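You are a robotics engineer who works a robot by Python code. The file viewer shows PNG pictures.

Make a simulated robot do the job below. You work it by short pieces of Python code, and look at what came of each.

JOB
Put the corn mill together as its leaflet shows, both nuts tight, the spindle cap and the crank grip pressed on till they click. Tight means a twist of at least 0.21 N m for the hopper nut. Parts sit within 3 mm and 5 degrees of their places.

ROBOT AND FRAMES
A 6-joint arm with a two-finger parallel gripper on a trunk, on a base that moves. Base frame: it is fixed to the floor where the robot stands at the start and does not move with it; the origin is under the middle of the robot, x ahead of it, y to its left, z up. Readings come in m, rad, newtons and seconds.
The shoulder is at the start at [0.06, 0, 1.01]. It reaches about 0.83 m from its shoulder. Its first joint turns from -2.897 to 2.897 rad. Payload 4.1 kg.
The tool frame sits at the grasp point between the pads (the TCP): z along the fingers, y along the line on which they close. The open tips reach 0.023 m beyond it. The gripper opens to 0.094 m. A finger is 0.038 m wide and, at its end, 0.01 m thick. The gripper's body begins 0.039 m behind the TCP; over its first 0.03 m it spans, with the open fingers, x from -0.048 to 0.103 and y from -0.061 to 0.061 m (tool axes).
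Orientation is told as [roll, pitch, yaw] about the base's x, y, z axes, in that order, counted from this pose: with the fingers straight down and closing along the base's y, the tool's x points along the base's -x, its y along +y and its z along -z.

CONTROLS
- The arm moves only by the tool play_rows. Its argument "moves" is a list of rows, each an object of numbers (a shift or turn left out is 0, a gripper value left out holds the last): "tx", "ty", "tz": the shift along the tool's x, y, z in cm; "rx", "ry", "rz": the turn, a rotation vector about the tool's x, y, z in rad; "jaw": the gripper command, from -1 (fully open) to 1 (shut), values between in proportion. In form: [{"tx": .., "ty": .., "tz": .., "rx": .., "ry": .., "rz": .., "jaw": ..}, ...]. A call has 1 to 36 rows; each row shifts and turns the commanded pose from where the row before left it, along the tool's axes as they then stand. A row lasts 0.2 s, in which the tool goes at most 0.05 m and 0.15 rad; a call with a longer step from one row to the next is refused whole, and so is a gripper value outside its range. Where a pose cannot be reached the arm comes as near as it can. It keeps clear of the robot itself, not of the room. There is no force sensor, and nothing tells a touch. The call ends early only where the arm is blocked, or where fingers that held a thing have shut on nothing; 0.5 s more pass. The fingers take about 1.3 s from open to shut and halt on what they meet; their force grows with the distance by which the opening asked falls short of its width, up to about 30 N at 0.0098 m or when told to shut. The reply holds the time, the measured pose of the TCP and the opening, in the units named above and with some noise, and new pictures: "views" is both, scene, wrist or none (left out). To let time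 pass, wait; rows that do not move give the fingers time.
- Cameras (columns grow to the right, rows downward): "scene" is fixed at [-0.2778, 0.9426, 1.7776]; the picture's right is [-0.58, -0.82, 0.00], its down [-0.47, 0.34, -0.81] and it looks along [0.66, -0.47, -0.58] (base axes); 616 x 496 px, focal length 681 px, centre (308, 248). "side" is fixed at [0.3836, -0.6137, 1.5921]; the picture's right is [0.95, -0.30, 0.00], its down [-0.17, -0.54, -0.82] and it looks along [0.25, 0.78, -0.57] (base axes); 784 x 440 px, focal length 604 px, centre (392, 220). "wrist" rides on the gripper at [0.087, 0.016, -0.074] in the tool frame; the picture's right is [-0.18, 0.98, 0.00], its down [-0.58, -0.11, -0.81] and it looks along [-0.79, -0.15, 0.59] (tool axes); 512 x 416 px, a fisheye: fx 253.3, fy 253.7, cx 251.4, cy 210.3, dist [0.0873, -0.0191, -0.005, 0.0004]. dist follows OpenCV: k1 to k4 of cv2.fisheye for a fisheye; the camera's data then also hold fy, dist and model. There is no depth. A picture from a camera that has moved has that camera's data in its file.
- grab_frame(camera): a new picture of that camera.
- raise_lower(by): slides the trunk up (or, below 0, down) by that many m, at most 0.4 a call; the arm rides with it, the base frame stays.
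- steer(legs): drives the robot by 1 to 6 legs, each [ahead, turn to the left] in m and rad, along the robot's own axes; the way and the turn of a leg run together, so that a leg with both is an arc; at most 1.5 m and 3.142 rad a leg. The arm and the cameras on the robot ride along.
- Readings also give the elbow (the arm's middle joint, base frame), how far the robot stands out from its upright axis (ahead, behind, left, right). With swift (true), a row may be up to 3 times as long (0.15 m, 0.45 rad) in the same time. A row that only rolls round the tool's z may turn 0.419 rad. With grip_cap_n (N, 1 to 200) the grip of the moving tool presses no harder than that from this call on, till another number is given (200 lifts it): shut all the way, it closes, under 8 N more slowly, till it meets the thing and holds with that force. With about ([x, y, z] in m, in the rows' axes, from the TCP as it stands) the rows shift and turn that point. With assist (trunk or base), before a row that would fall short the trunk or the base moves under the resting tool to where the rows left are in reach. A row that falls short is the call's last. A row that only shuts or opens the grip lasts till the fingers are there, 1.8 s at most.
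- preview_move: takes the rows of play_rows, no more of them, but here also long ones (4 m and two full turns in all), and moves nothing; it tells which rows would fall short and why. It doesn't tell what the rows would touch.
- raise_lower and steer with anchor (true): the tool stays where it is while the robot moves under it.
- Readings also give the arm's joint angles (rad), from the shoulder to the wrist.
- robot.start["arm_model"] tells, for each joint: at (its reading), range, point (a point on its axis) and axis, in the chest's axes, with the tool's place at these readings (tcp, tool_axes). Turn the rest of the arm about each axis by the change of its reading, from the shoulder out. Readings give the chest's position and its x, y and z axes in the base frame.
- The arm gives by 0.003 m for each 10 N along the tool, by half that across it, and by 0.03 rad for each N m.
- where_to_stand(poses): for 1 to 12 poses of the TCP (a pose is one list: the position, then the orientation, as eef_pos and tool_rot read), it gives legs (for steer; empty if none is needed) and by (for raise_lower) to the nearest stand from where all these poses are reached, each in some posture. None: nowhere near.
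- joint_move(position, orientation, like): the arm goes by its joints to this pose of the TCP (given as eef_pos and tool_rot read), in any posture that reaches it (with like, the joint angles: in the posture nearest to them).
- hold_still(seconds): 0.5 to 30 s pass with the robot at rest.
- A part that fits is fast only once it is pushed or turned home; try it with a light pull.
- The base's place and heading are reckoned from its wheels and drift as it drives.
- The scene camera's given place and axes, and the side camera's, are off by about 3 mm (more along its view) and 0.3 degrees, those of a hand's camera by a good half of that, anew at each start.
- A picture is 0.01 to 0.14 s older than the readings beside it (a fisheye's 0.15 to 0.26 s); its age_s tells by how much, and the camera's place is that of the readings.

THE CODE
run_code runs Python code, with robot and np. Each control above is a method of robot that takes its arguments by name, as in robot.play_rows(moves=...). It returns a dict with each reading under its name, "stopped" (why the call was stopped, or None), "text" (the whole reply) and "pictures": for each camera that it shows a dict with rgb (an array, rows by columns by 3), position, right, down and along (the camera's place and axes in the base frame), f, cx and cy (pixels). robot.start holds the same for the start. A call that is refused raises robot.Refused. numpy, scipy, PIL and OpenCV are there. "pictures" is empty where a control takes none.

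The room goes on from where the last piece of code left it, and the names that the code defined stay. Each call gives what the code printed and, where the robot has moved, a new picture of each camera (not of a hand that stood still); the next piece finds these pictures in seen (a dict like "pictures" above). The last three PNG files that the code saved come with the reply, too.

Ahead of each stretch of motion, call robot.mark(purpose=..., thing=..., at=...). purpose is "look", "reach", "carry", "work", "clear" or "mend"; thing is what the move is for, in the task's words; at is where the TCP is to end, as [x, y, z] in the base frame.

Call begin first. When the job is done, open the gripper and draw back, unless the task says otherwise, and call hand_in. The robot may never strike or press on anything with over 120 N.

Request:
begin()

```text
The code runs in /workdir/runs/start0.
time_s: 0.0
eef_pos: [0.4242, -0.0681, 1.2326]
tool_rot: [0.002, 0.0, -0.002]
grip_width: 0.0943
joint angles: [0.185, 0.024, 0.0, 1.391, 0.0, 1.726, -0.183]
elbow: [0.103, -0.0094, 1.3213]
trunk travel left (down, up): [-0.44, 0.15]
robot x, y, heading: [0.0022, -0.0006, 0.001]
stands out: [0.473, 0.255, 0.302, 0.268]
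chest position: [-0.0, 0.001, 1.0095]
chest axes: [[1.0, 0.0, 0.0], [0.0, 1.0, 0.0], [0.0, 0.0, 1.0]]
at 0 s; pictures: scene, wrist, side
```

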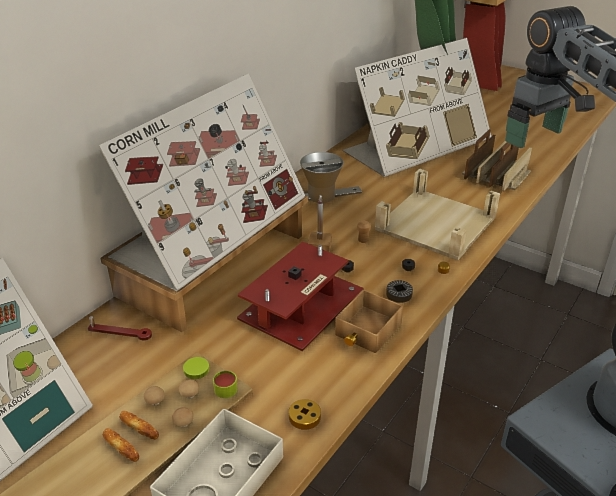

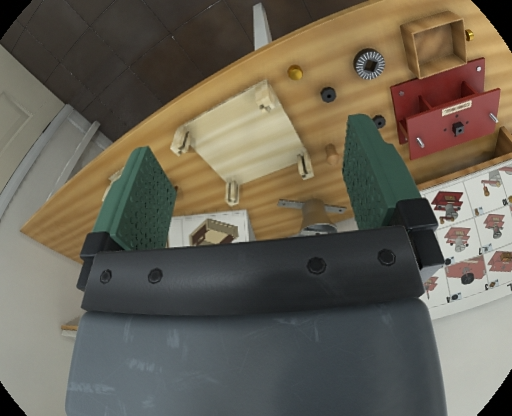

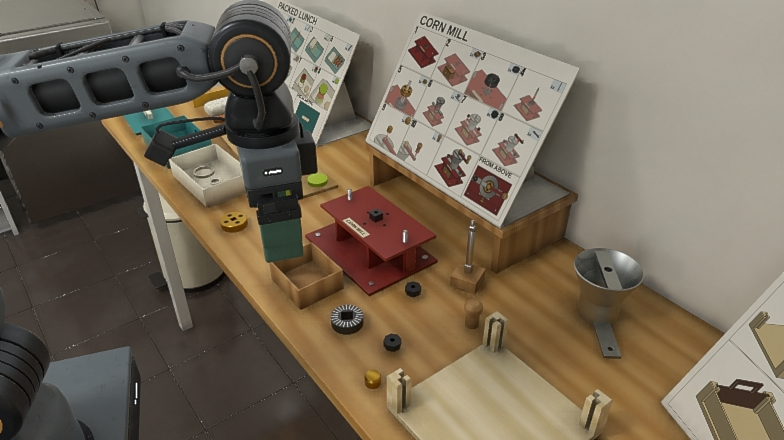

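```python
from PIL import Image
import cv2
print(robot.start.keys())
print(robot.start['arm_model'])
print(robot.start['text'])
P=robot.start['pictures']
for k in P: print(k,{a:b for a,b in P[k].items() if a!='rgb'})
def crop(img,box,s,name):
    im=Image.fromarray(np.asarray(img).astype(np.uint8)).crop(box)
    im=im.resize((int(im.width*s),int(im.height*s)),Image.LANCZOS); im.save(name)
crop(P['scene']['rgb'],(90,65,310,295),5,'a.png')
crop(P['side']['rgb'],(360,5,585,230),5,'b.png')
```

```text
dict_keys(['stopped', 'text', 'time_s', 'eef_pos', 'tool_rot', 'grip_width', 'joint angles', 'elbow', 'trunk travel left (down, up)', 'robot x, y, heading', 'stands out', 'chest position', 'chest axes', 'pictures', 'arm_model'])
{'at': [0.18466, 0.02391, 0.0, 1.39085, -0.00017, 1.72648, -0.18378], 'range': [[-2.86234, 2.86234], [-1.46608, 2.05949], [0.0, 0.0], [0.03491, 2.56563], [-2.86234, 2.86234], [-2.00713, 2.00713], [-3.00197, 3.00197]], 'point': [[0.06, 0.0, -0.1608], [0.06, 0.0, 0.0001], [0.0622, -0.0005, 0.0937], [0.103, -0.0081, 0.3113], [0.2021, -0.0266, 0.3638], [0.4245, -0.0681, 0.3994], [0.4245, -0.0682, 0.3294]], 'axis': [[0.0, 0.0, -1.0], [0.1836, 0.983, 0.0], [0.0, 0.0, 0.0], [0.1836, 0.983, 0.0], [0.9711, -0.1814, 0.1554], [0.1836, 0.983, -0.0002], [0.0003, -0.0002, -1.0]], 'slides': [False, False, False, False, False, False, False], 'tcp': [0.4246, -0.0682, 0.2224], 'tool_axes': [[-1.0, 0.0009, -0.0003], [0.0009, 1.0, -0.0002], [0.0003, -0.0002, -1.0]]}
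time_s: 0.0
eef_pos: [0.4242, -0.0681, 1.2326]
tool_rot: [0.002, 0.0, -0.002]
grip_width: 0.0943
joint angles: [0.185, 0.024, 0.0, 1.391, 0.0, 1.726, -0.183]
elbow: [0.103, -0.0094, 1.3213]
trunk travel left (down, up): [-0.44, 0.15]
robot x, y, heading: [0.0022, -0.0006, 0.001]
stands out: [0.473, 0.255, 0.302, 0.268]
chest position: [-0.0, 0.001, 1.0095]
chest axes: [[1.0, 0.0, 0.0], [0.0, 1.0, 0.0], [0.0, 0.0, 1.0]]
scene {'position': array([-0.2778,  0.9426,  1.7776]), 'right': array([-0.5784, -0.8157,  0.    ]), 'down': array([-0.4727,  0.3352, -0.815 ]), 'along': array([ 0.6648, -0.4714, -0.5795]), 'f': 681.4, 'cx': 308.0, 'cy': 248.0, 'age_s': 0.024}
wrist {'position': array([ 0.3379, -0.0523,  1.3064]), 'right': array([ 1.855e-01,  9.826e-01, -4.000e-04]), 'down': array([ 0.5814, -0.1094,  0.8062]), 'along': array([ 0.7922, -0.1497, -0.5916]), 'f': 253.3, 'cx': 251.4, 'cy': 210.3, 'fy': 253.7, 'dist': array([ 0.0873, -0.0191, -0.005 ,  0.0004]), 'model': 'fisheye', 'age_s': 0.213}
side {'position': array([ 0.3836, -0.6137,  1.5921]), 'right': array([ 0.9543, -0.2988,  0.    ]), 'down': array([-0.1705, -0.5447, -0.8211]), 'along': array([ 0.2453,  0.7836, -0.5708]), 'f': 604.4, 'cx': 392.0, 'cy': 220.0, 'age_s': 0.037}
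at 0 s; pictures: a.png, b.png
```

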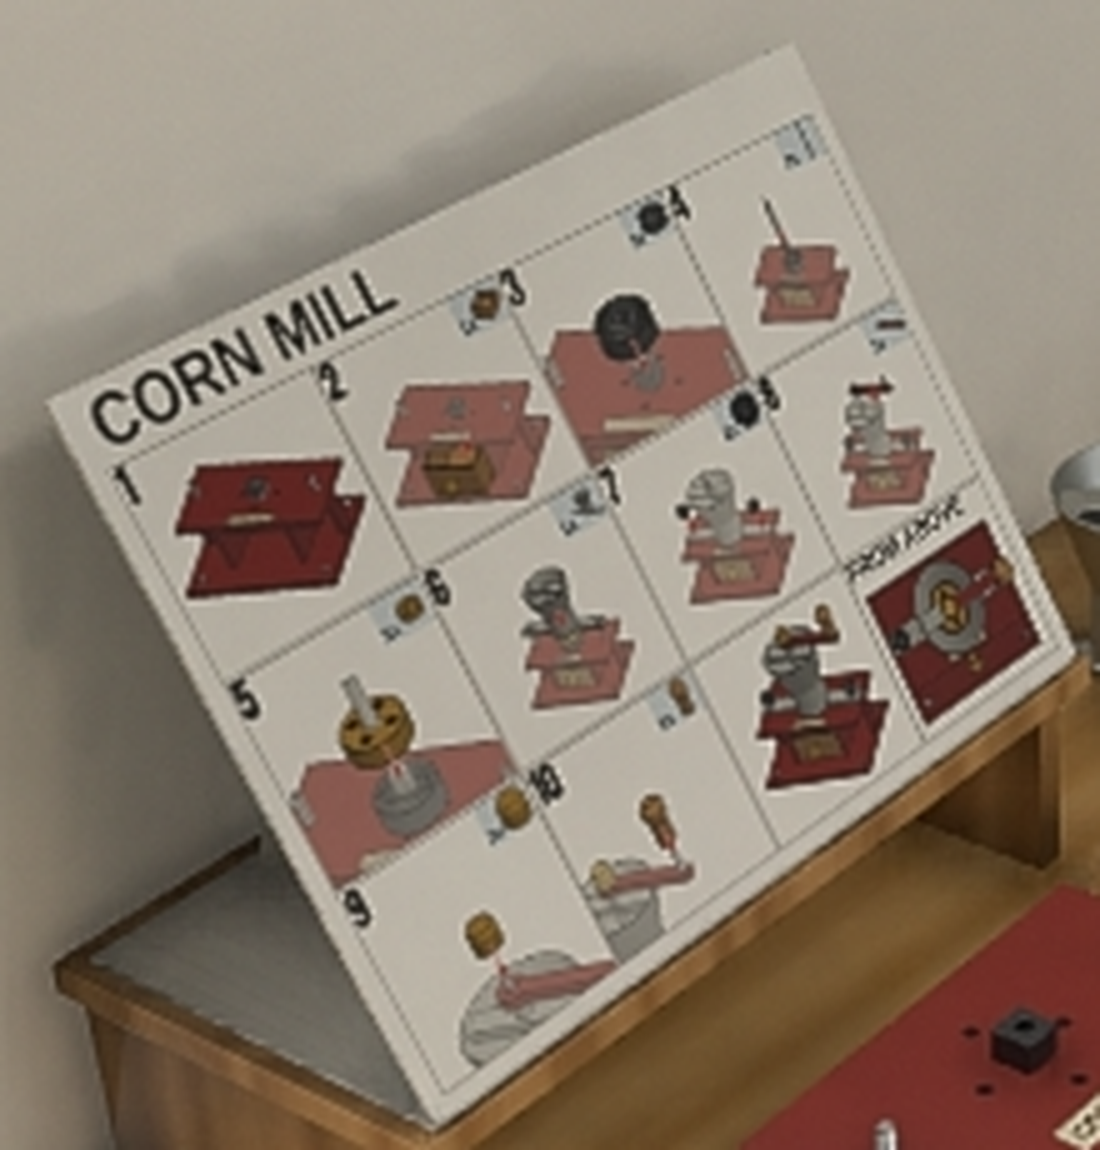

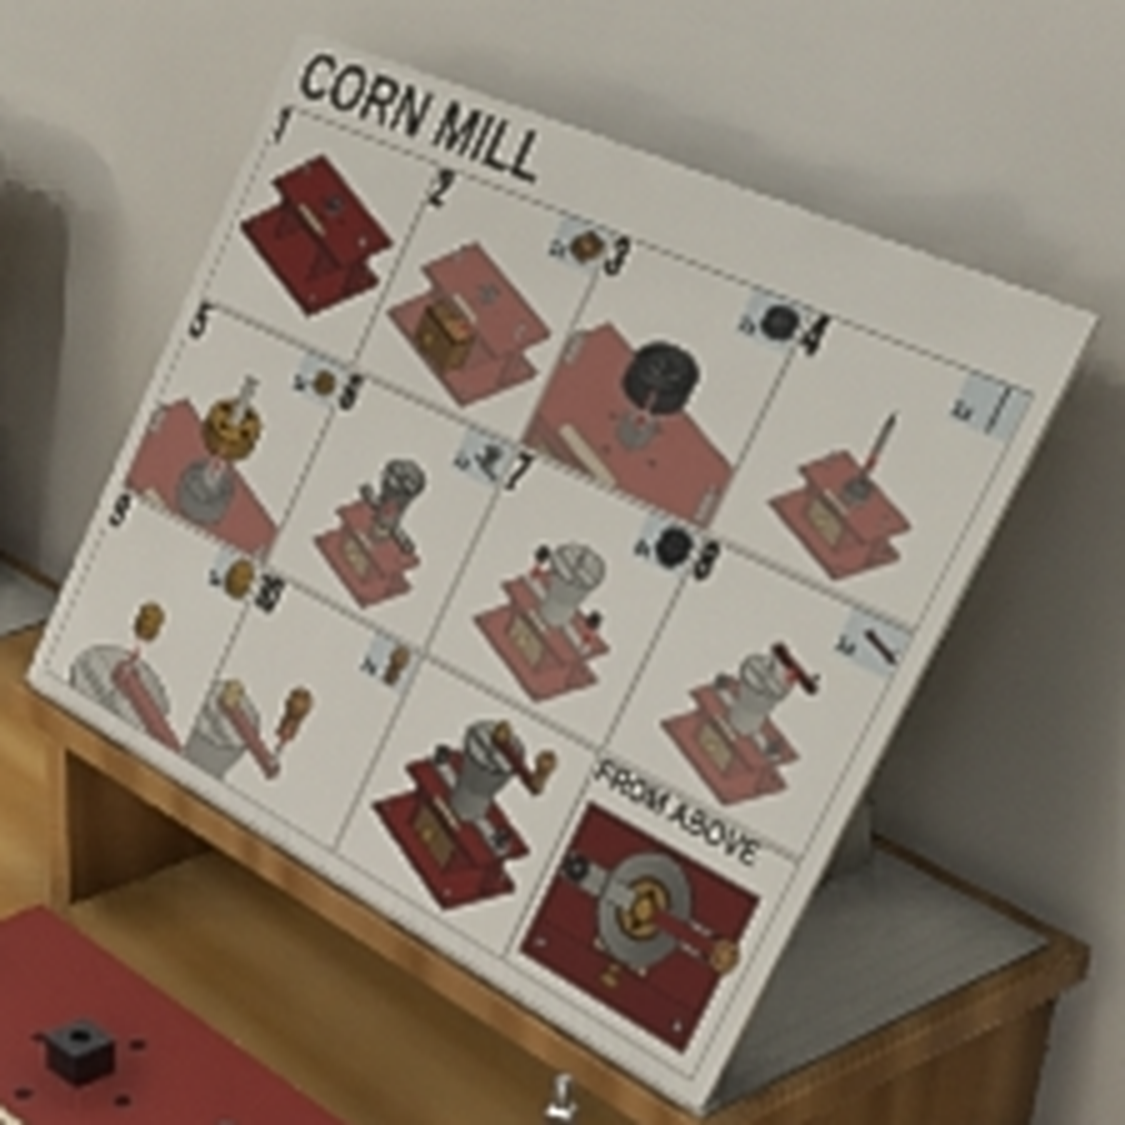

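```python
def avg(cam,n=8):
    ims=[];
    for i in range(n):
        r=robot.grab_frame(camera=cam); p=r['pictures'][cam]; ims.append(p['rgb'].astype(np.float32))
    p=dict(p); p['rgb']=np.mean(ims,0); p['all']=ims
    return p,r
S0,r=avg('scene',12); D0,r=avg('side',12); W0,r=avg('wrist',12)
print(r['text'])
print([np.std(S0['all'],0).mean(),np.std(D0['all'],0).mean(),np.std(W0['all'],0).mean()])
crop(S0['rgb'],(225,140,465,360),5,'a.png')
crop(D0['rgb'],(260,175,510,400),5,'b.png')
crop(W0['rgb'],(265,0,512,245),5,'c.png')
```

```text
taken
[np.float32(0.7287348), np.float32(0.7244891), np.float32(4.5121236)]
at 0 s; pictures: a.png, b.png, c.png
```

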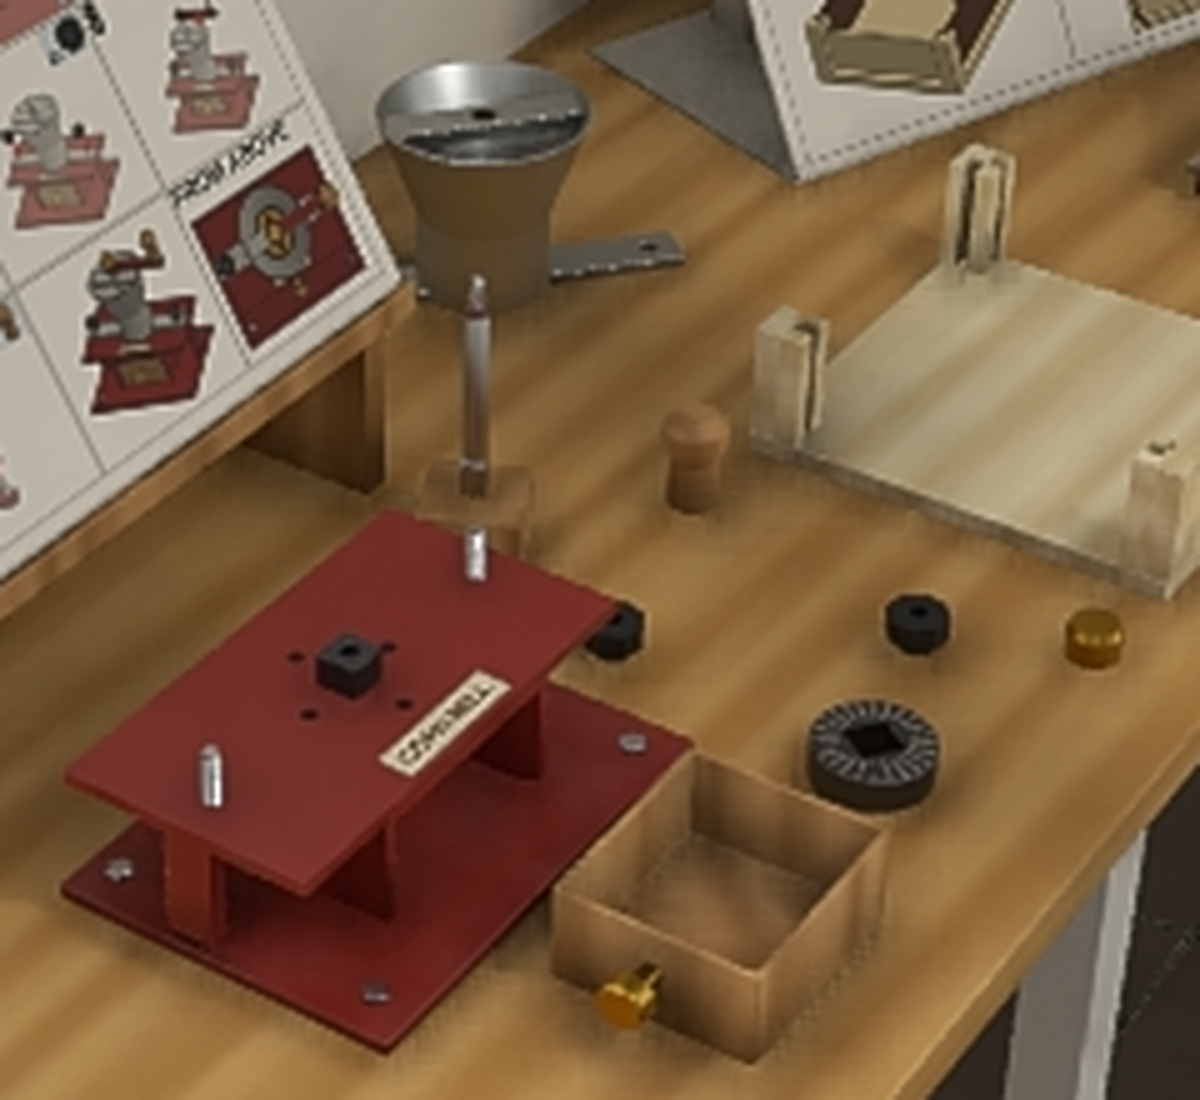

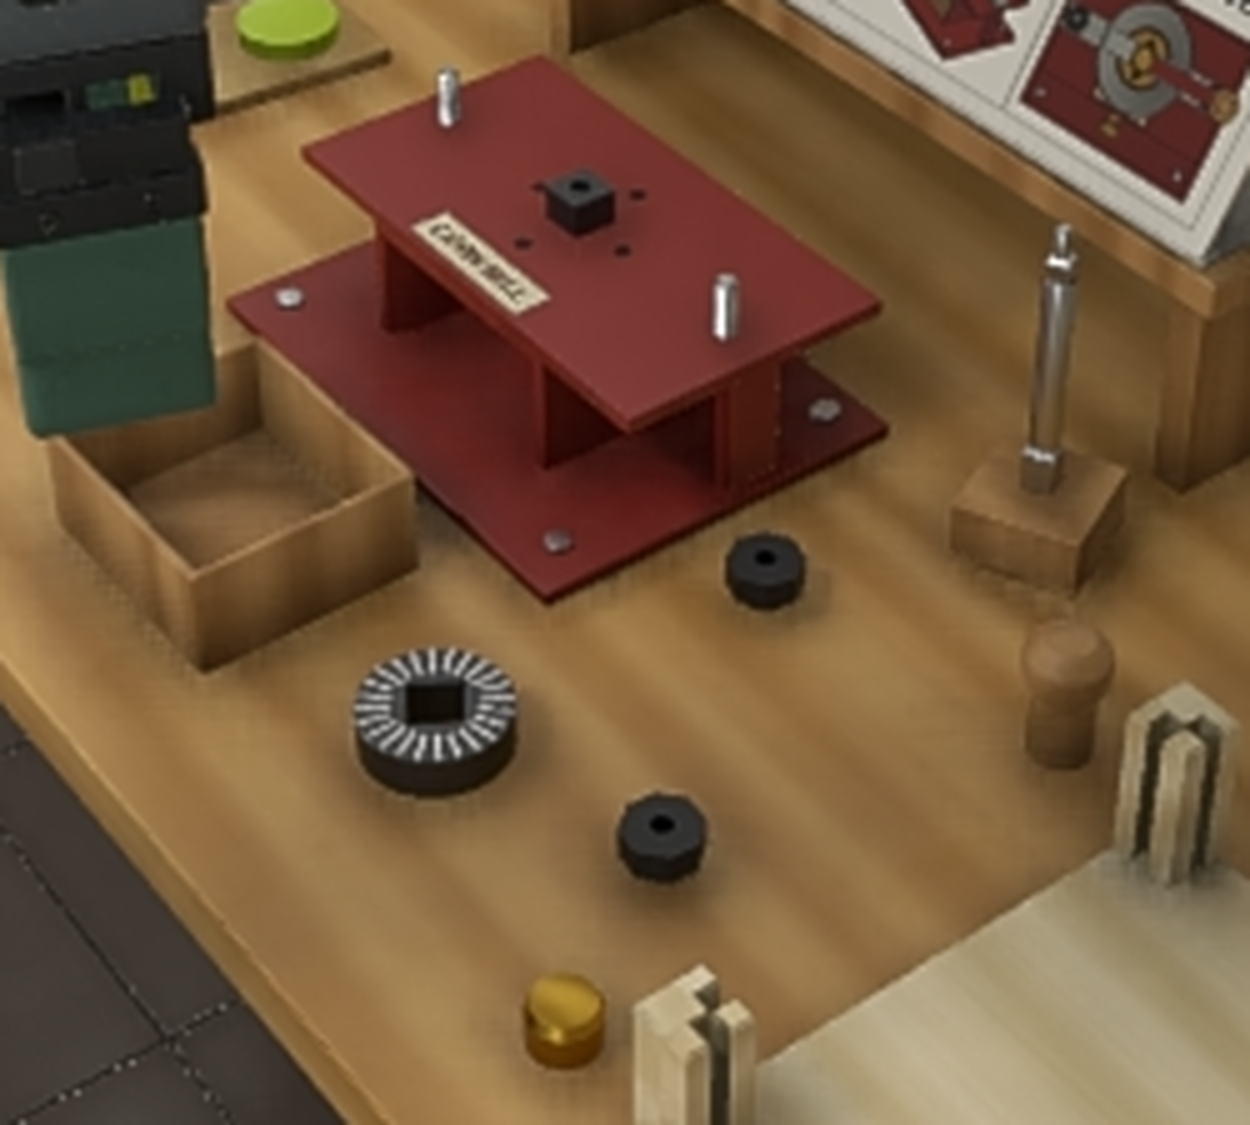

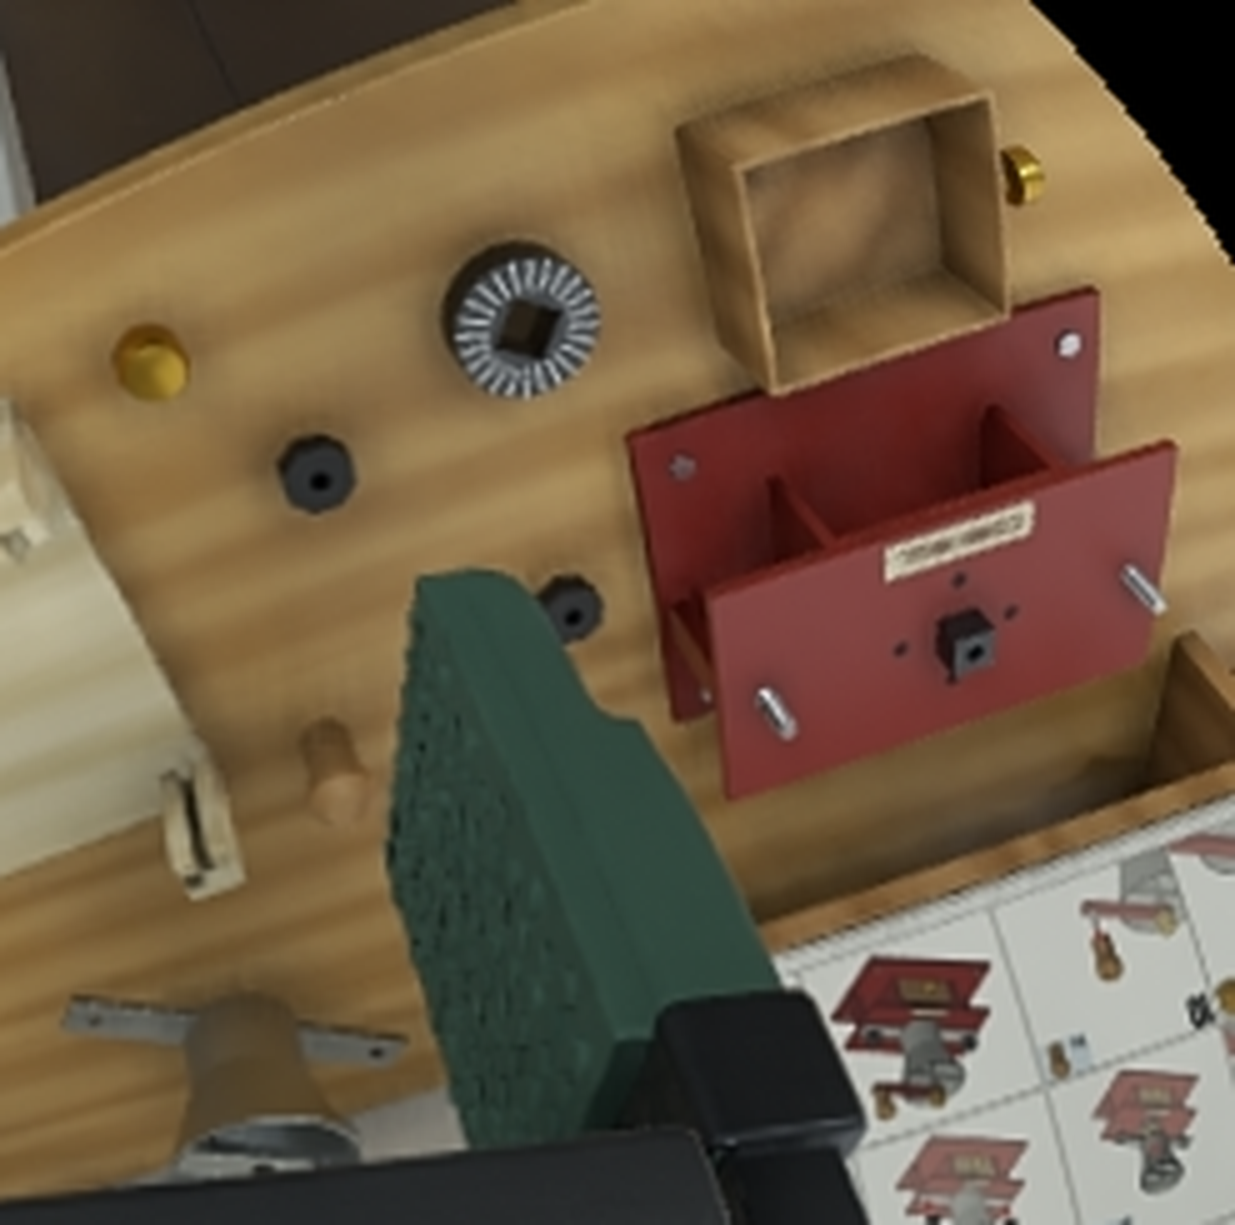

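```python
from scipy.spatial.transform import Rotation as Rot
from scipy.optimize import least_squares
from PIL import ImageDraw
np.set_printoptions(precision=4,suppress=True,linewidth=160)
def orth(R):
    u,s,v=np.linalg.svd(R); return u@v
class Cam:
    def __init__(s,p,corr=None):
        s.R=orth(np.array([p['right'],p['down'],p['along']]).T); s.t=np.array(p['position'],float)
        s.f=p['f']; s.fy=p.get('fy',p['f']); s.cx=p['cx']; s.cy=p['cy']; s.d=p.get('dist'); s.img=p.get('rgb')
        if s.d is not None: s.cx+=0.5; s.cy+=0.5
        if corr is not None:
            s.t=s.t+s.R@corr[:3]; s.R=s.R@Rot.from_rotvec(corr[3:6]).as_matrix()
    def proj(s,X):
        X=np.asarray(X,float); q=(X-s.t)@s.R
        if s.d is None: return np.stack([s.cx+s.f*q[...,0]/q[...,2],s.cy+s.fy*q[...,1]/q[...,2]],-1)
        r=np.hypot(q[...,0],q[...,1])+1e-12; th=np.arctan2(r,q[...,2]); k=s.d
        td=th*(1+k[0]*th**2+k[1]*th**4+k[2]*th**6+k[3]*th**8)
        return np.stack([s.cx+s.f*td*q[...,0]/r,s.cy+s.fy*td*q[...,1]/r],-1)
    def ray(s,uv):
        uv=np.asarray(uv,float); a=(uv[...,0]-s.cx)/s.f; b=(uv[...,1]-s.cy)/s.fy
        if s.d is None: q=np.stack([a,b,np.ones_like(a)],-1)
        else:
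            td=np.hypot(a,b)+1e-12; th=td.copy(); k=s.d
            for i in range(20): th=th-(th*(1+k[0]*th**2+k[1]*th**4+k[2]*th**6+k[3]*th**8)-td)/(1+3*k[0]*th**2+5*k[1]*th**4+7*k[2]*th**6+9*k[3]*th**8)
            q=np.stack([np.sin(th)*a/td,np.sin(th)*b/td,np.cos(th)],-1)
        q=q/np.linalg.norm(q,axis=-1,keepdims=True); return q@s.R.T
    def onz(s,uv,z):
        d=s.ray(uv); return s.t+d*((z-s.t[2])/d[...,2])[...,None]
def tri(obs):
    A=np.zeros((3,3));b=np.zeros(3)
    for c,uv in obs:
        d=c.ray(uv);M=np.eye(3)-np.outer(d,d);A+=M;b+=M@c.t
    X=np.linalg.solve(A,b)
    r=least_squares(lambda X:np.concatenate([c.proj(X)-uv for c,uv in obs]),X)
    return r.x,r.fun
def U(box,s): return lambda u,v: np.array([box[0]+u/s,box[1]+v/s])
a=U((225,140),5);b=U((260,175),5);c=U((265,0),5)
OBS={
'tp_bm':dict(S=a(388,510),D=b(881,303),W0=c(728,798)),
'tp_fm':dict(S=a(617,600),D=b(630,421),W0=c(712,600)),
'tp_fp':dict(S=a(303,888),D=b(303,152),W0=c(1176,448)),
'tp_bp':dict(S=a(66,775),D=b(541,56),W0=c(1146,660)),
'bp_fm':dict(S=a(693,741),D=b(549,597),W0=c(629,440)),
'bp_fp':dict(S=a(386,1046),D=b(228,301),W0=c(1099,292)),
'bp_bm':dict(D=b(887,427),W0=c(675,722)),
'sc_fm':dict(S=a(632,743),D=b(557,541),W0=c(682,466)),
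'sc_fp':dict(S=a(376,993),D=b(289,297),W0=c(1069,344)),
'boss':dict(S=a(349,650),D=b(580,186),W0=c(975,652)),
'h_f':dict(S=a(404,704),D=b(523,243),W0=c(959,579)),
'h_m':dict(S=a(389,648),D=b(622,251),W0=c(901,649)),
'h_b':dict(S=a(295,657),D=b(638,194)),
'h_p':dict(S=a(309,714),D=b(540,188),W0=c(1010,612)),
'st_p':dict(S=a(210,750),D=b(448,73),W0=c(1159,605)),
'st_m':dict(S=a(476,532),D=b(727,280),W0=c(787,730)),
'nutA':dict(S=a(918,611),D=b(662,824),W0=c(319,481)),
'nutB':dict(D=b(765,557),W0=c(573,617)),
'burr':dict(S=a(874,740),D=b(436,703),W0=c(527,328)),
'cap':dict(S=a(1095,623),D=b(565,1001),W0=c(156,370)),
'dr_fm':dict(S=a(886,826),D=b(195,577),W0=c(741,170)),
'dr_bm':dict(S=a(697,752),D=b(412,476),W0=c(775,392)),
'dr_bp':dict(S=a(555,890),D=b(254,342),W0=c(1008,315)),
'dr_fp':dict(S=a(755,977),W0=c(991,94)),
}
def ba(OBS,pics,pri):
    names=list(OBS); cn=list(pics)
    X0=[tri([(Cam(pics[k]),uv) for k,uv in OBS[n].items()])[0] for n in names]
    def f(x):
        cams={k:Cam(pics[k],x[6*i:6*i+6]) for i,k in enumerate(cn)}
        X=x[6*len(cn):].reshape(-1,3); r=[]
        for n,p in zip(names,X):
            for k,uv in OBS[n].items(): r.append((cams[k].proj(p)-uv)/0.35)
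        for i,k in enumerate(cn): r.append(x[6*i:6*i+6]/pri[k])
        return np.concatenate(r)
    s=least_squares(f,np.r_[np.zeros(6*len(cn)),np.ravel(X0)],x_scale=0.001)
    return {k:s.x[6*i:6*i+6] for i,k in enumerate(cn)},dict(zip(names,s.x[6*len(cn):].reshape(-1,3))),s
pf=np.array([.003,.003,.005,.005,.005,.005])
corr,PT,s=ba(OBS,dict(S=S0,D=D0,W0=W0),dict(S=pf,D=pf,W0=pf*0.6))
print(corr,np.sqrt(np.mean(s.fun**2)))
for k in PT: print(k,PT[k])
crop(S0['rgb'],(70,300,350,450),4.5,'a.png')
crop(D0['rgb'],(440,205,660,375),5.5,'b.png')
```

```text
{'S': array([-0.0009, -0.0005,  0.0016,  0.0007,  0.0011,  0.0033]), 'D': array([-0.0009,  0.0008, -0.0024, -0.0009,  0.0007,  0.0076]), 'W0': array([ 0.0002,  0.    , -0.    , -0.0018,  0.0035, -0.0034])} 0.5481693687150276
tp_bm [0.7369 0.2363 0.9161]
tp_fm [0.6251 0.1966 0.9174]
tp_fp [0.5514 0.4072 0.9157]
tp_bp [0.6624 0.4464 0.9166]
bp_fm [0.5889 0.1805 0.8566]
bp_fp [0.5128 0.396  0.8566]
bp_bm [0.7409 0.2342 0.857 ]
sc_fm [0.5995 0.2052 0.86  ]
sc_fp [0.5364 0.3843 0.8606]
boss [0.6437 0.3214 0.9341]
h_f [0.6178 0.3123 0.9186]
h_m [0.6527 0.2955 0.9186]
h_b [0.6702 0.3309 0.9187]
h_p [0.6348 0.3474 0.9185]
st_p [0.6135 0.4075 0.9413]
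st_m [0.6745 0.235  0.9409]
nutA [0.5906 0.0497 0.869 ]
nutB [0.6654 0.1628 0.8698]
burr [0.5338 0.1271 0.8685]
cap [ 0.5397 -0.0096  0.8668]
dr_fm [0.4642 0.186  0.8968]
dr_bm [0.5478 0.2161 0.8956]
dr_bp [0.5116 0.3149 0.8948]
dr_fp [0.4287 0.2838 0.8951]
at 0 s; pictures: a.png, b.png
```

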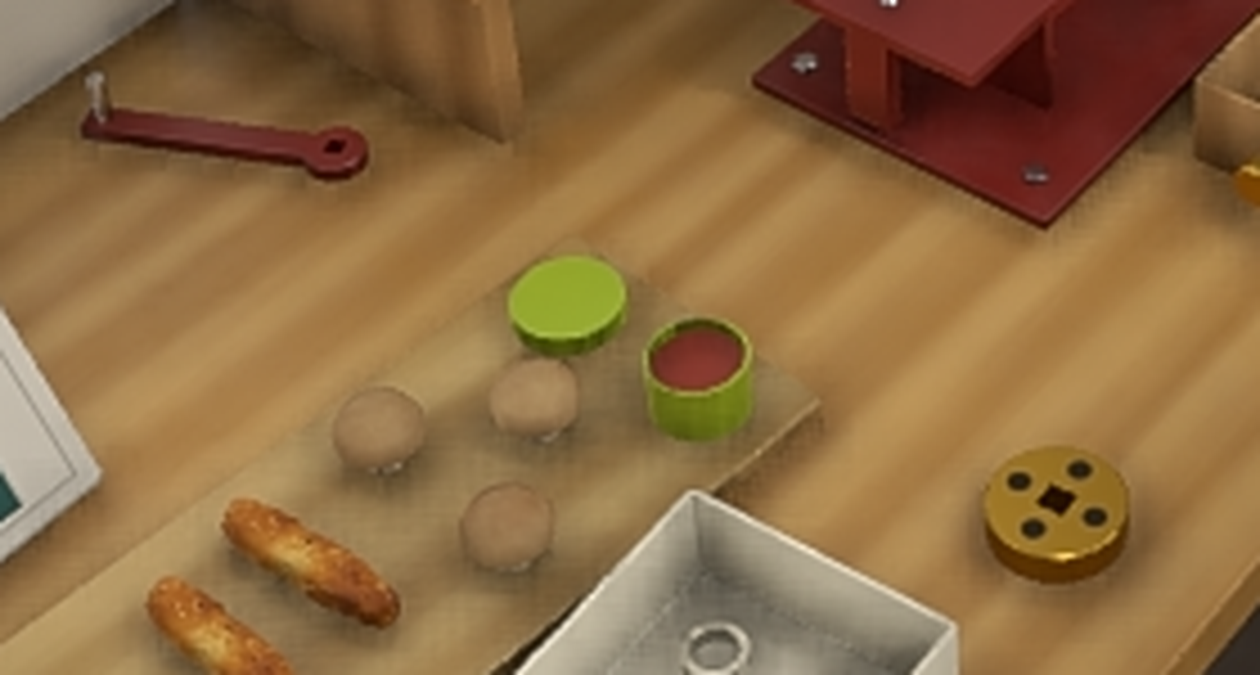

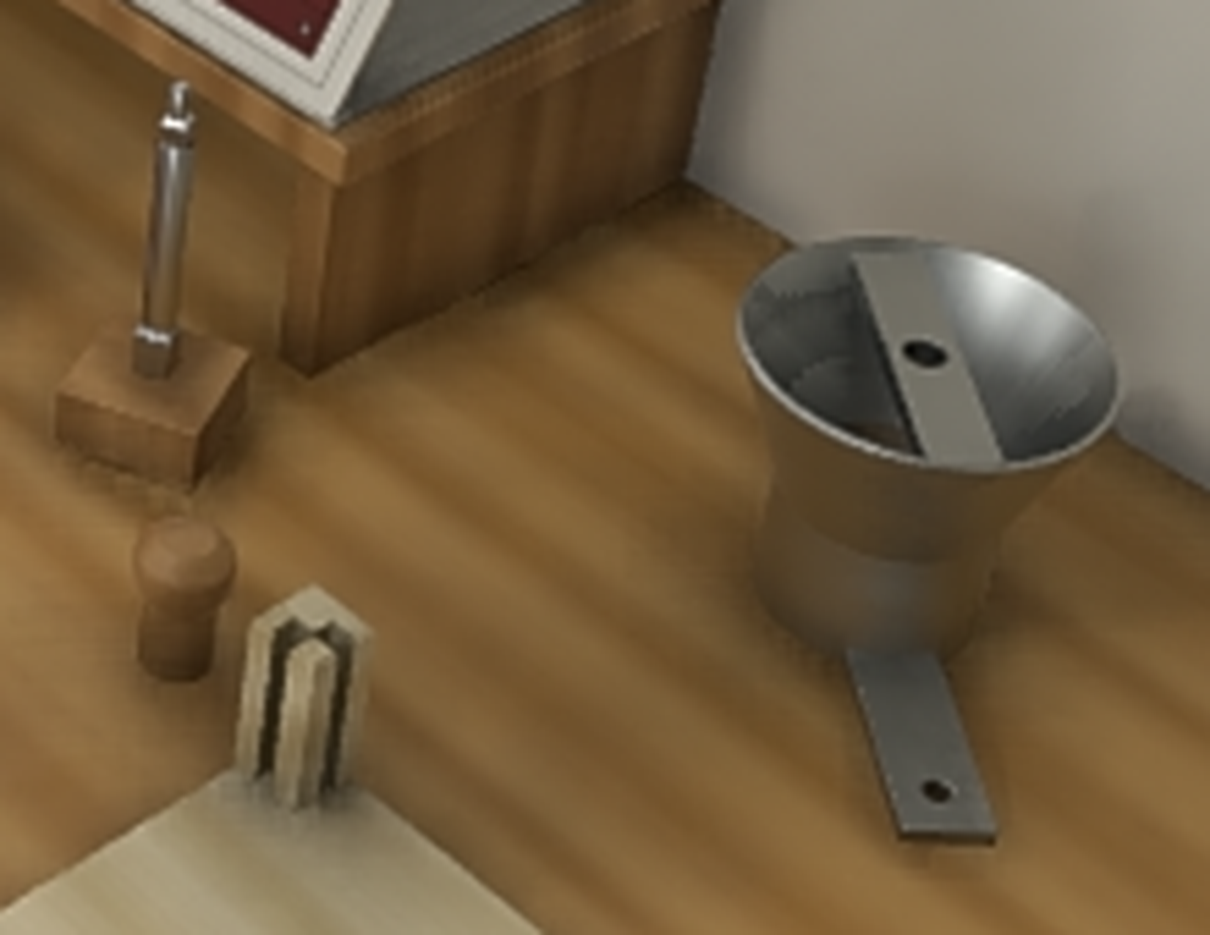

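```python
CS=Cam(S0,corr['S']);CD=Cam(D0,corr['D']);CW0=Cam(W0,corr['W0'])
a2=U((70,300),4.5); b2=U((440,205),5.5)
print('crank hole',CS.onz(a2(336,146),0.861),'pin base',CS.onz(a2(101,119),0.860))
print('brass',tri([(CS,a2(1056,499)),(CD,np.array([234,219.5]))]))
print('hopper hole',tri([(CS,a(483,115)),(CD,b2(925,353)),(CW0,c(265,1169))]))
print('hopper foot m',tri([(CS,a(648,247)),(CD,b2(936,791)),(CW0,c(95,1021))]))
print('hopper foot p',CW0.onz(c(376,1052),0.857))
print('spindle top',tri([(CS,a(478,279)),(CD,b2(180,86))]))
print('spindle shoulder',tri([(CS,a(478,315)),(CD,b2(175,142))]))
print('spindle sq top',tri([(CS,a(475,463)),(CD,b2(156,333))]))
print('spindle block',tri([(CS,a(475,490)),(CD,b2(153,366))]))
print('grip top',tri([(CS,a(696,421)),(CD,b2(186,541))]))
print('grip base',tri([(CS,a(692,498)),(CD,b2(176,657))]))
print('shelf corner m',tri([(CS,a(414,288)),(CD,b2(345,152))]))
print('shelf foot m',tri([(CS,a(372,492)),(CD,b2(283,362))]))
la=U((90,65),5); lb=U((360,5),5)
LC=[]
for n,p,q in [('tl',la(47,402),lb(300,35)),('tr',la(793,42),lb(1099,317)),('br',la(1075,660),lb(703,1110)),('bl',la(435,1122),lb(26,684))]:
    X=tri([(CS,p),(CD,q)]); print(n,X); LC.append(X[0])
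def rectify(cam,o,ex,ey,w,h):
    g=np.mgrid[0:h,0:w]; X=o+g[1][...,None]*ex+g[0][...,None]*ey
    uv=cam.proj(X).astype(np.float32)-0.5
    return np.clip(cv2.remap(cam.img.astype(np.float32),uv[...,0],uv[...,1],cv2.INTER_LANCZOS4),0,255).astype(np.uint8)
Image.fromarray(rectify(CS,LC[0],(LC[1]-LC[0])/1300,(LC[3]-LC[0])/1050,1300,1050)).save('a.png')
Image.fromarray(rectify(CD,LC[0],(LC[1]-LC[0])/1300,(LC[3]-LC[0])/1050,1300,1050)).save('b.png')
```

```text
crank hole [0.7291 0.6248 0.861 ] pin base [0.8076 0.702  0.86  ]
brass (array([0.3778, 0.4856, 0.8658]), array([-0.0897, -0.0808, -0.1054,  0.1021]))
hopper hole (array([0.9595, 0.0202, 0.9475]), array([ 0.1187,  0.3347,  0.1404, -0.4268, -0.3251, -0.2686]))
hopper foot m (array([ 0.9264, -0.066 ,  0.8558]), array([ 0.3226,  0.3283,  0.3123, -0.4619, -0.1415, -0.4804]))
hopper foot p [0.9894 0.1053 0.857 ]
spindle top (array([0.7728, 0.1618, 0.992 ]), array([-0.0324, -0.0476, -0.0261,  0.0363]))
spindle shoulder (array([0.7727, 0.1608, 0.9717]), array([ 0.2852,  0.409 ,  0.229 , -0.3132]))
spindle sq top (array([0.7723, 0.1621, 0.8923]), array([ 0.2218,  0.2918,  0.1779, -0.2283]))
spindle block (array([0.7722, 0.1623, 0.8777]), array([ 0.1162,  0.1505,  0.0932, -0.1183]))
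grip top (array([0.737 , 0.0607, 0.8972]), array([-0.2348, -0.2868, -0.1685,  0.2047]))
grip base (array([0.7371, 0.0589, 0.8508]), array([ 0.2539,  0.2965,  0.1823, -0.2141]))
shelf corner m (array([0.8309, 0.1558, 0.9571]), array([-0.1119, -0.1682, -0.0893,  0.1265]))
shelf foot m (array([0.831 , 0.1799, 0.8506]), array([ 0.1557,  0.2106,  0.127 , -0.1664]))
tl (array([0.8328, 0.6093, 1.223 ]), array([ 0.1935,  0.5014,  0.2713, -0.5633]))
tr (array([0.9717, 0.2133, 1.224 ]), array([ 0.1544,  0.4307,  0.1411, -0.3075]))
br (array([0.8302, 0.1648, 0.963 ]), array([-0.3038, -0.461 , -0.245 ,  0.3493]))
bl (array([0.6905, 0.5597, 0.9635]), array([ 0.3883,  0.5754,  0.4755, -0.6662]))
at 0 s; pictures: a.png, b.png
```

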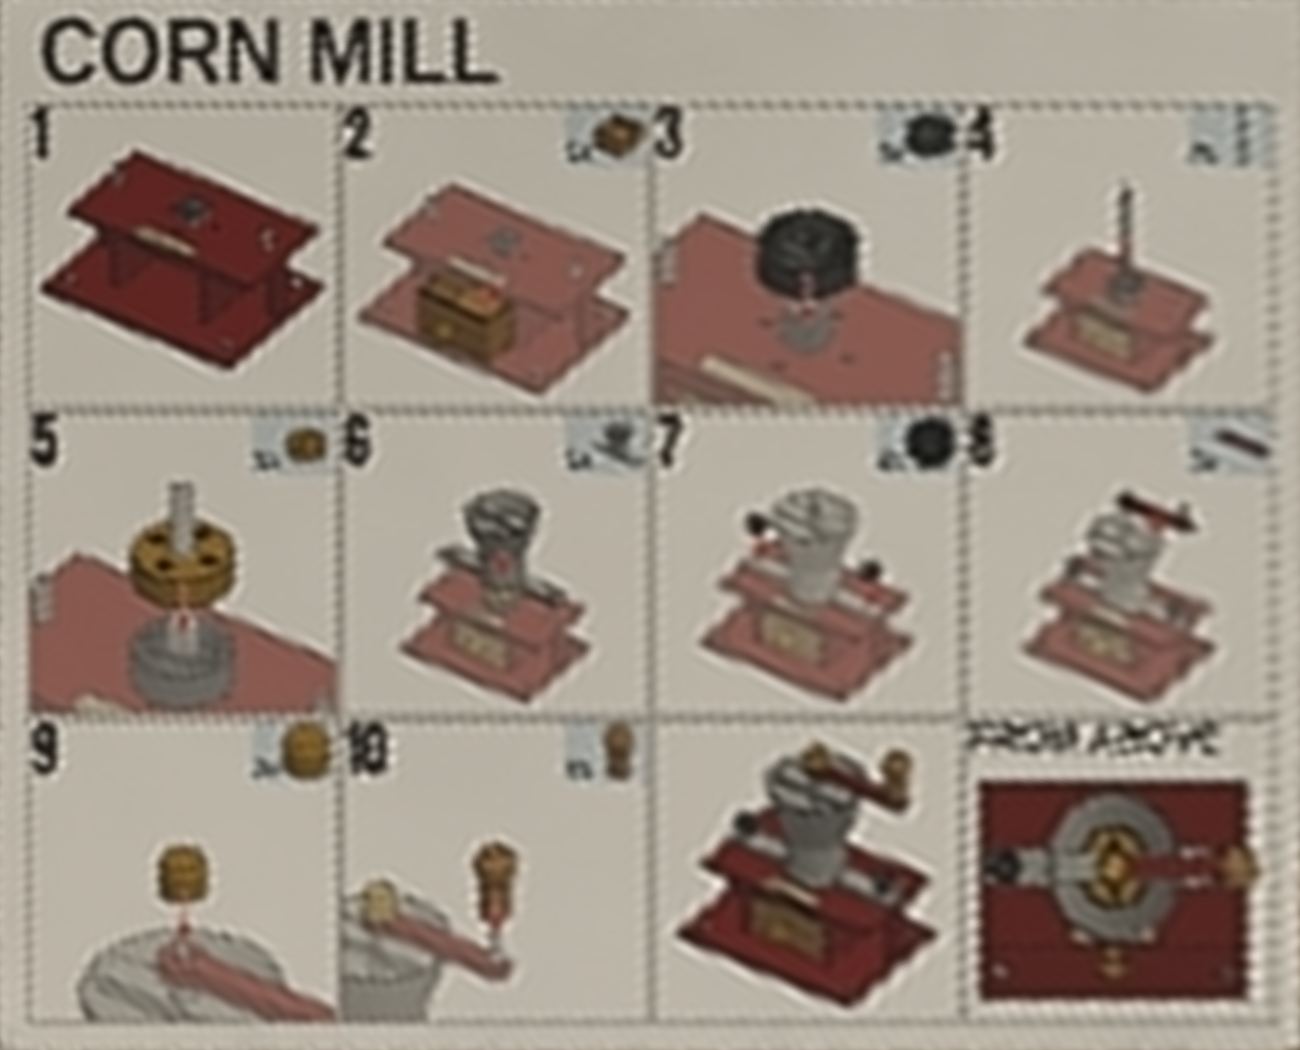

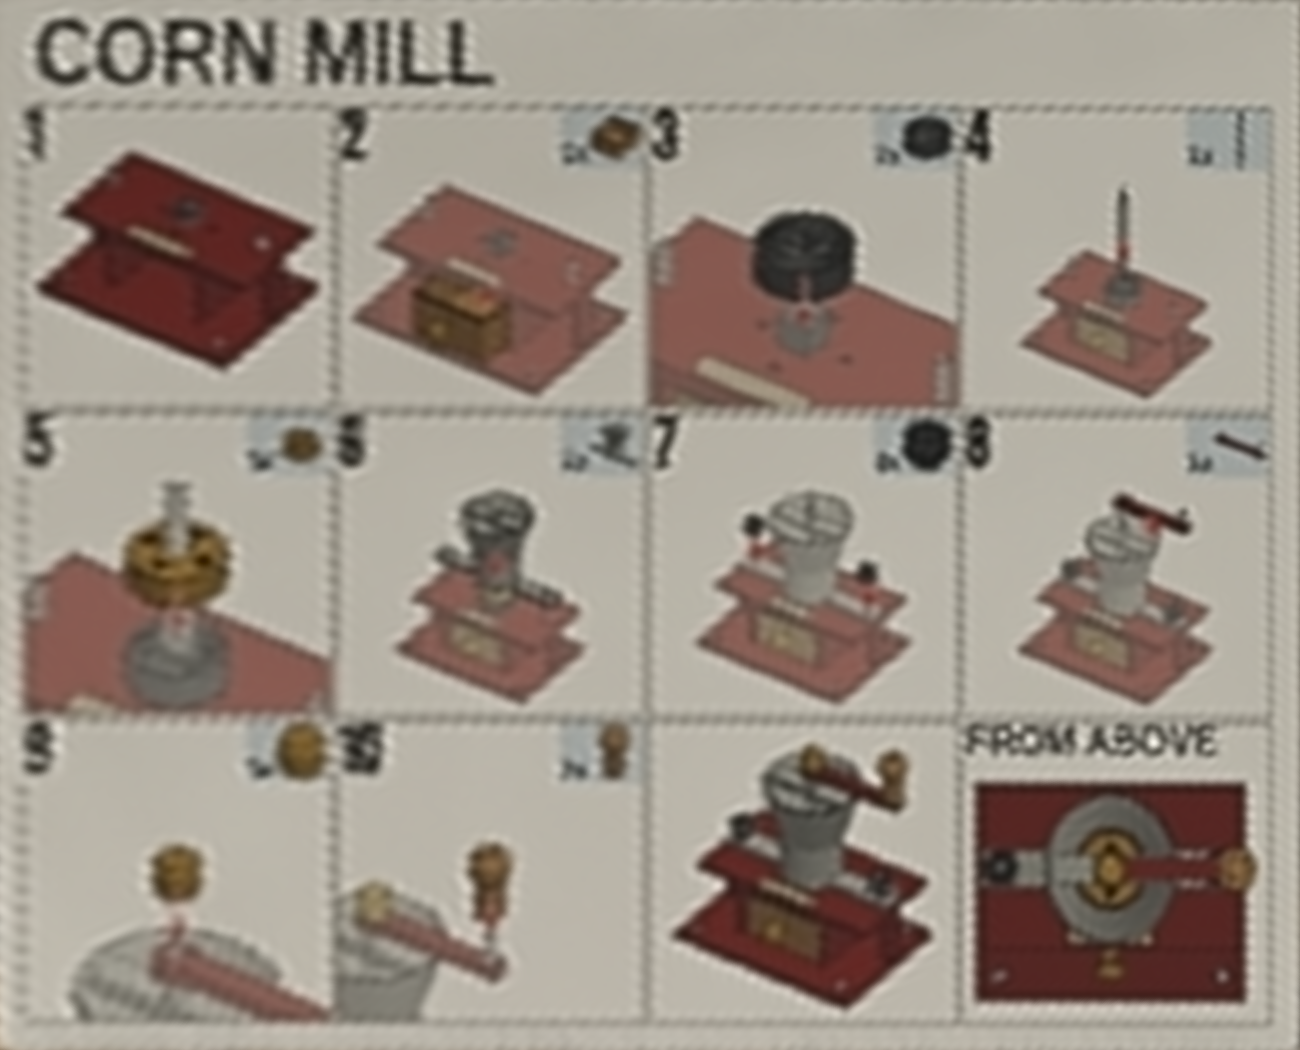

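```python
M0=np.array([0.6439,0.3214,0]); 
v=PT['tp_fp']-PT['tp_fm']+PT['tp_bp']-PT['tp_bm']+PT['st_p']-PT['st_m']+PT['bp_fp']-PT['bp_fm']
PSI=np.arctan2(-v[0],v[1]); print(np.degrees(PSI))
def Rz(a): return Rot.from_euler('z',a).as_matrix()
def toM(X): return (np.asarray(X)-M0)@Rz(PSI)
def frM(X): return np.asarray(X,float)@Rz(PSI).T+M0
for k in PT: print(k,toM(PT[k]))
for n,X in dict(crank=[0.7291,0.6248,.86],pin=[.8076,.702,.86],brass=[.3778,.4856,.8658],hop=[.9595,.0202,.9475],spin=[.7725,.162,.99],grip=[.737,.06,.897],rob=[0,0,0],tl=LC[0],tr=LC[1],br=LC[2],bl=LC[3]).items(): print(n,toM(X))
print('edge',toM(CS.onz(np.array([[456,303.],[300,478]]),0.851)),toM(CD.onz(np.array([[260,307.],[105,120]]),0.851)))
print('leg',toM(CS.onz(np.array([[420,486.],[550,310]]),0.0)),toM(CD.onz(np.array([[187,328.]]),0.0)))
ex=Rz(PSI)[:,0];ey=Rz(PSI)[:,1]
Image.fromarray(rectify(CS,frM([0.45,0.7,0.851]),-ey*0.001,-ex*0.001,1400,800)).save('a.png')
crop(S0['rgb'],(0,0,616,496),2,'b.png')
crop(D0['rgb'],(0,0,784,440),2,'c.png')
for n,p in dict(mill=[0.644,0.321,0.93],mill_hi=[0.644,0.321,1.16],hop=[.9595,.0202,.92],crank=[.75,.645,.87],brass=[.378,.486,.87],spin=[.7725,.162,.96]).items():
    print(n,robot.where_to_stand(poses=[p+[0,0,PSI]])['text'])
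print(robot.where_to_stand(poses=[p+[0,0,PSI] for p in [[0.644,0.321,0.93],[0.644,0.321,1.16],[.9595,.0202,.92],[.378,.486,.87],[.7725,.162,.96]]])['text'])
print(robot.where_to_stand(poses=[p+[0,0,PSI] for p in [[0.644,0.321,0.93],[0.644,0.321,1.16],[.9595,.0202,.92],[.378,.486,.87],[.75,.645,.87]]])['text'])
```

```text
19.428531731111764
tp_bm [ 0.0593 -0.1112  0.9161]
tp_fm [-0.0592 -0.1114  0.9174]
tp_fp [-0.0587  0.1117  0.9157]
tp_bp [0.059  0.1117 0.9166]
bp_fm [-0.0988 -0.1146  0.8566]
bp_fp [-0.0988  0.1139  0.8566]
bp_bm [ 0.0625 -0.1145  0.857 ]
sc_fm [-0.0805 -0.0948  0.86  ]
sc_fp [-0.0805  0.0951  0.8606]
boss [-0.0002  0.0001  0.9341]
h_f [-0.0276  0.0001  0.9186]
h_m [-0.0003 -0.0274  0.9186]
h_b [0.0279 0.0002 0.9187]
h_p [0.0001 0.0275 0.9185]
st_p [-0.      0.0913  0.9413]
st_m [ 0.0001 -0.0917  0.9409]
nutA [-0.1407 -0.2385  0.869 ]
nutB [-0.0325 -0.1567  0.8698]
burr [-0.1685 -0.1466  0.8685]
cap [-0.2084 -0.2775  0.8668]
dr_fm [-0.2145 -0.0679  0.8968]
dr_bm [-0.1257 -0.0673  0.8956]
dr_bp [-0.1269  0.0379  0.8948]
dr_fp [-0.2155  0.0361  0.8951]
crank [0.1813 0.2578 0.86  ]
pin [0.281  0.3045 0.86  ]
brass [-0.1963  0.2434  0.8658]
hop [ 0.1974 -0.389   0.9475]
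spin [ 0.0683 -0.1931  0.99  ]
grip [ 0.0008 -0.2775  0.897 ]
rob [-0.7141 -0.0889  0.    ]
tl [0.2739 0.2087 1.223 ]
tr [ 0.2732 -0.211   1.224 ]
br [ 0.1236 -0.2097  0.963 ]
bl [0.1233 0.2092 0.9635]
edge [[-0.2806 -0.1895  0.851 ]
 [-0.2627  0.3498  0.851 ]] [[-0.27   -0.0175  0.851 ]
 [-0.2655  0.9471  0.851 ]]
leg [[-0.21   -0.3328  0.    ]
 [-0.2569 -1.3577  0.    ]] [[-0.2041  0.9384  0.    ]]
mill legs: [[0.0, 0.464], [0.1677, 0.0], [0.0, -0.464]]
by: 0.0
mill_hi legs: [[0.0, 0.785], [0.2121, 0.0], [0.0, -0.785]]
by: 0.1
hop legs: [[0.0, -0.559], [0.7075, 0.0], [0.0, 0.82]]
by: -0.1
crank legs: [[0.0, 1.107], [0.5031, 0.0], [0.0, -1.107]]
by: -0.1
brass legs: [[0.0, -1.571], [-0.075, 0.0], [0.0, 1.571]]
by: 0.0
spin legs: [[0.225, 0.0], [0.0, 0.262]]
by: 0.0
legs: [[0.0, 0.541], [0.4373, 0.0], [0.0, -0.279]]
by: -0.1
legs: [[0.0, 0.541], [0.4373, 0.0], [0.0, -0.279]]
by: -0.1
at 0 s; pictures: scene, wrist, side, a.png, b.png, c.png
```

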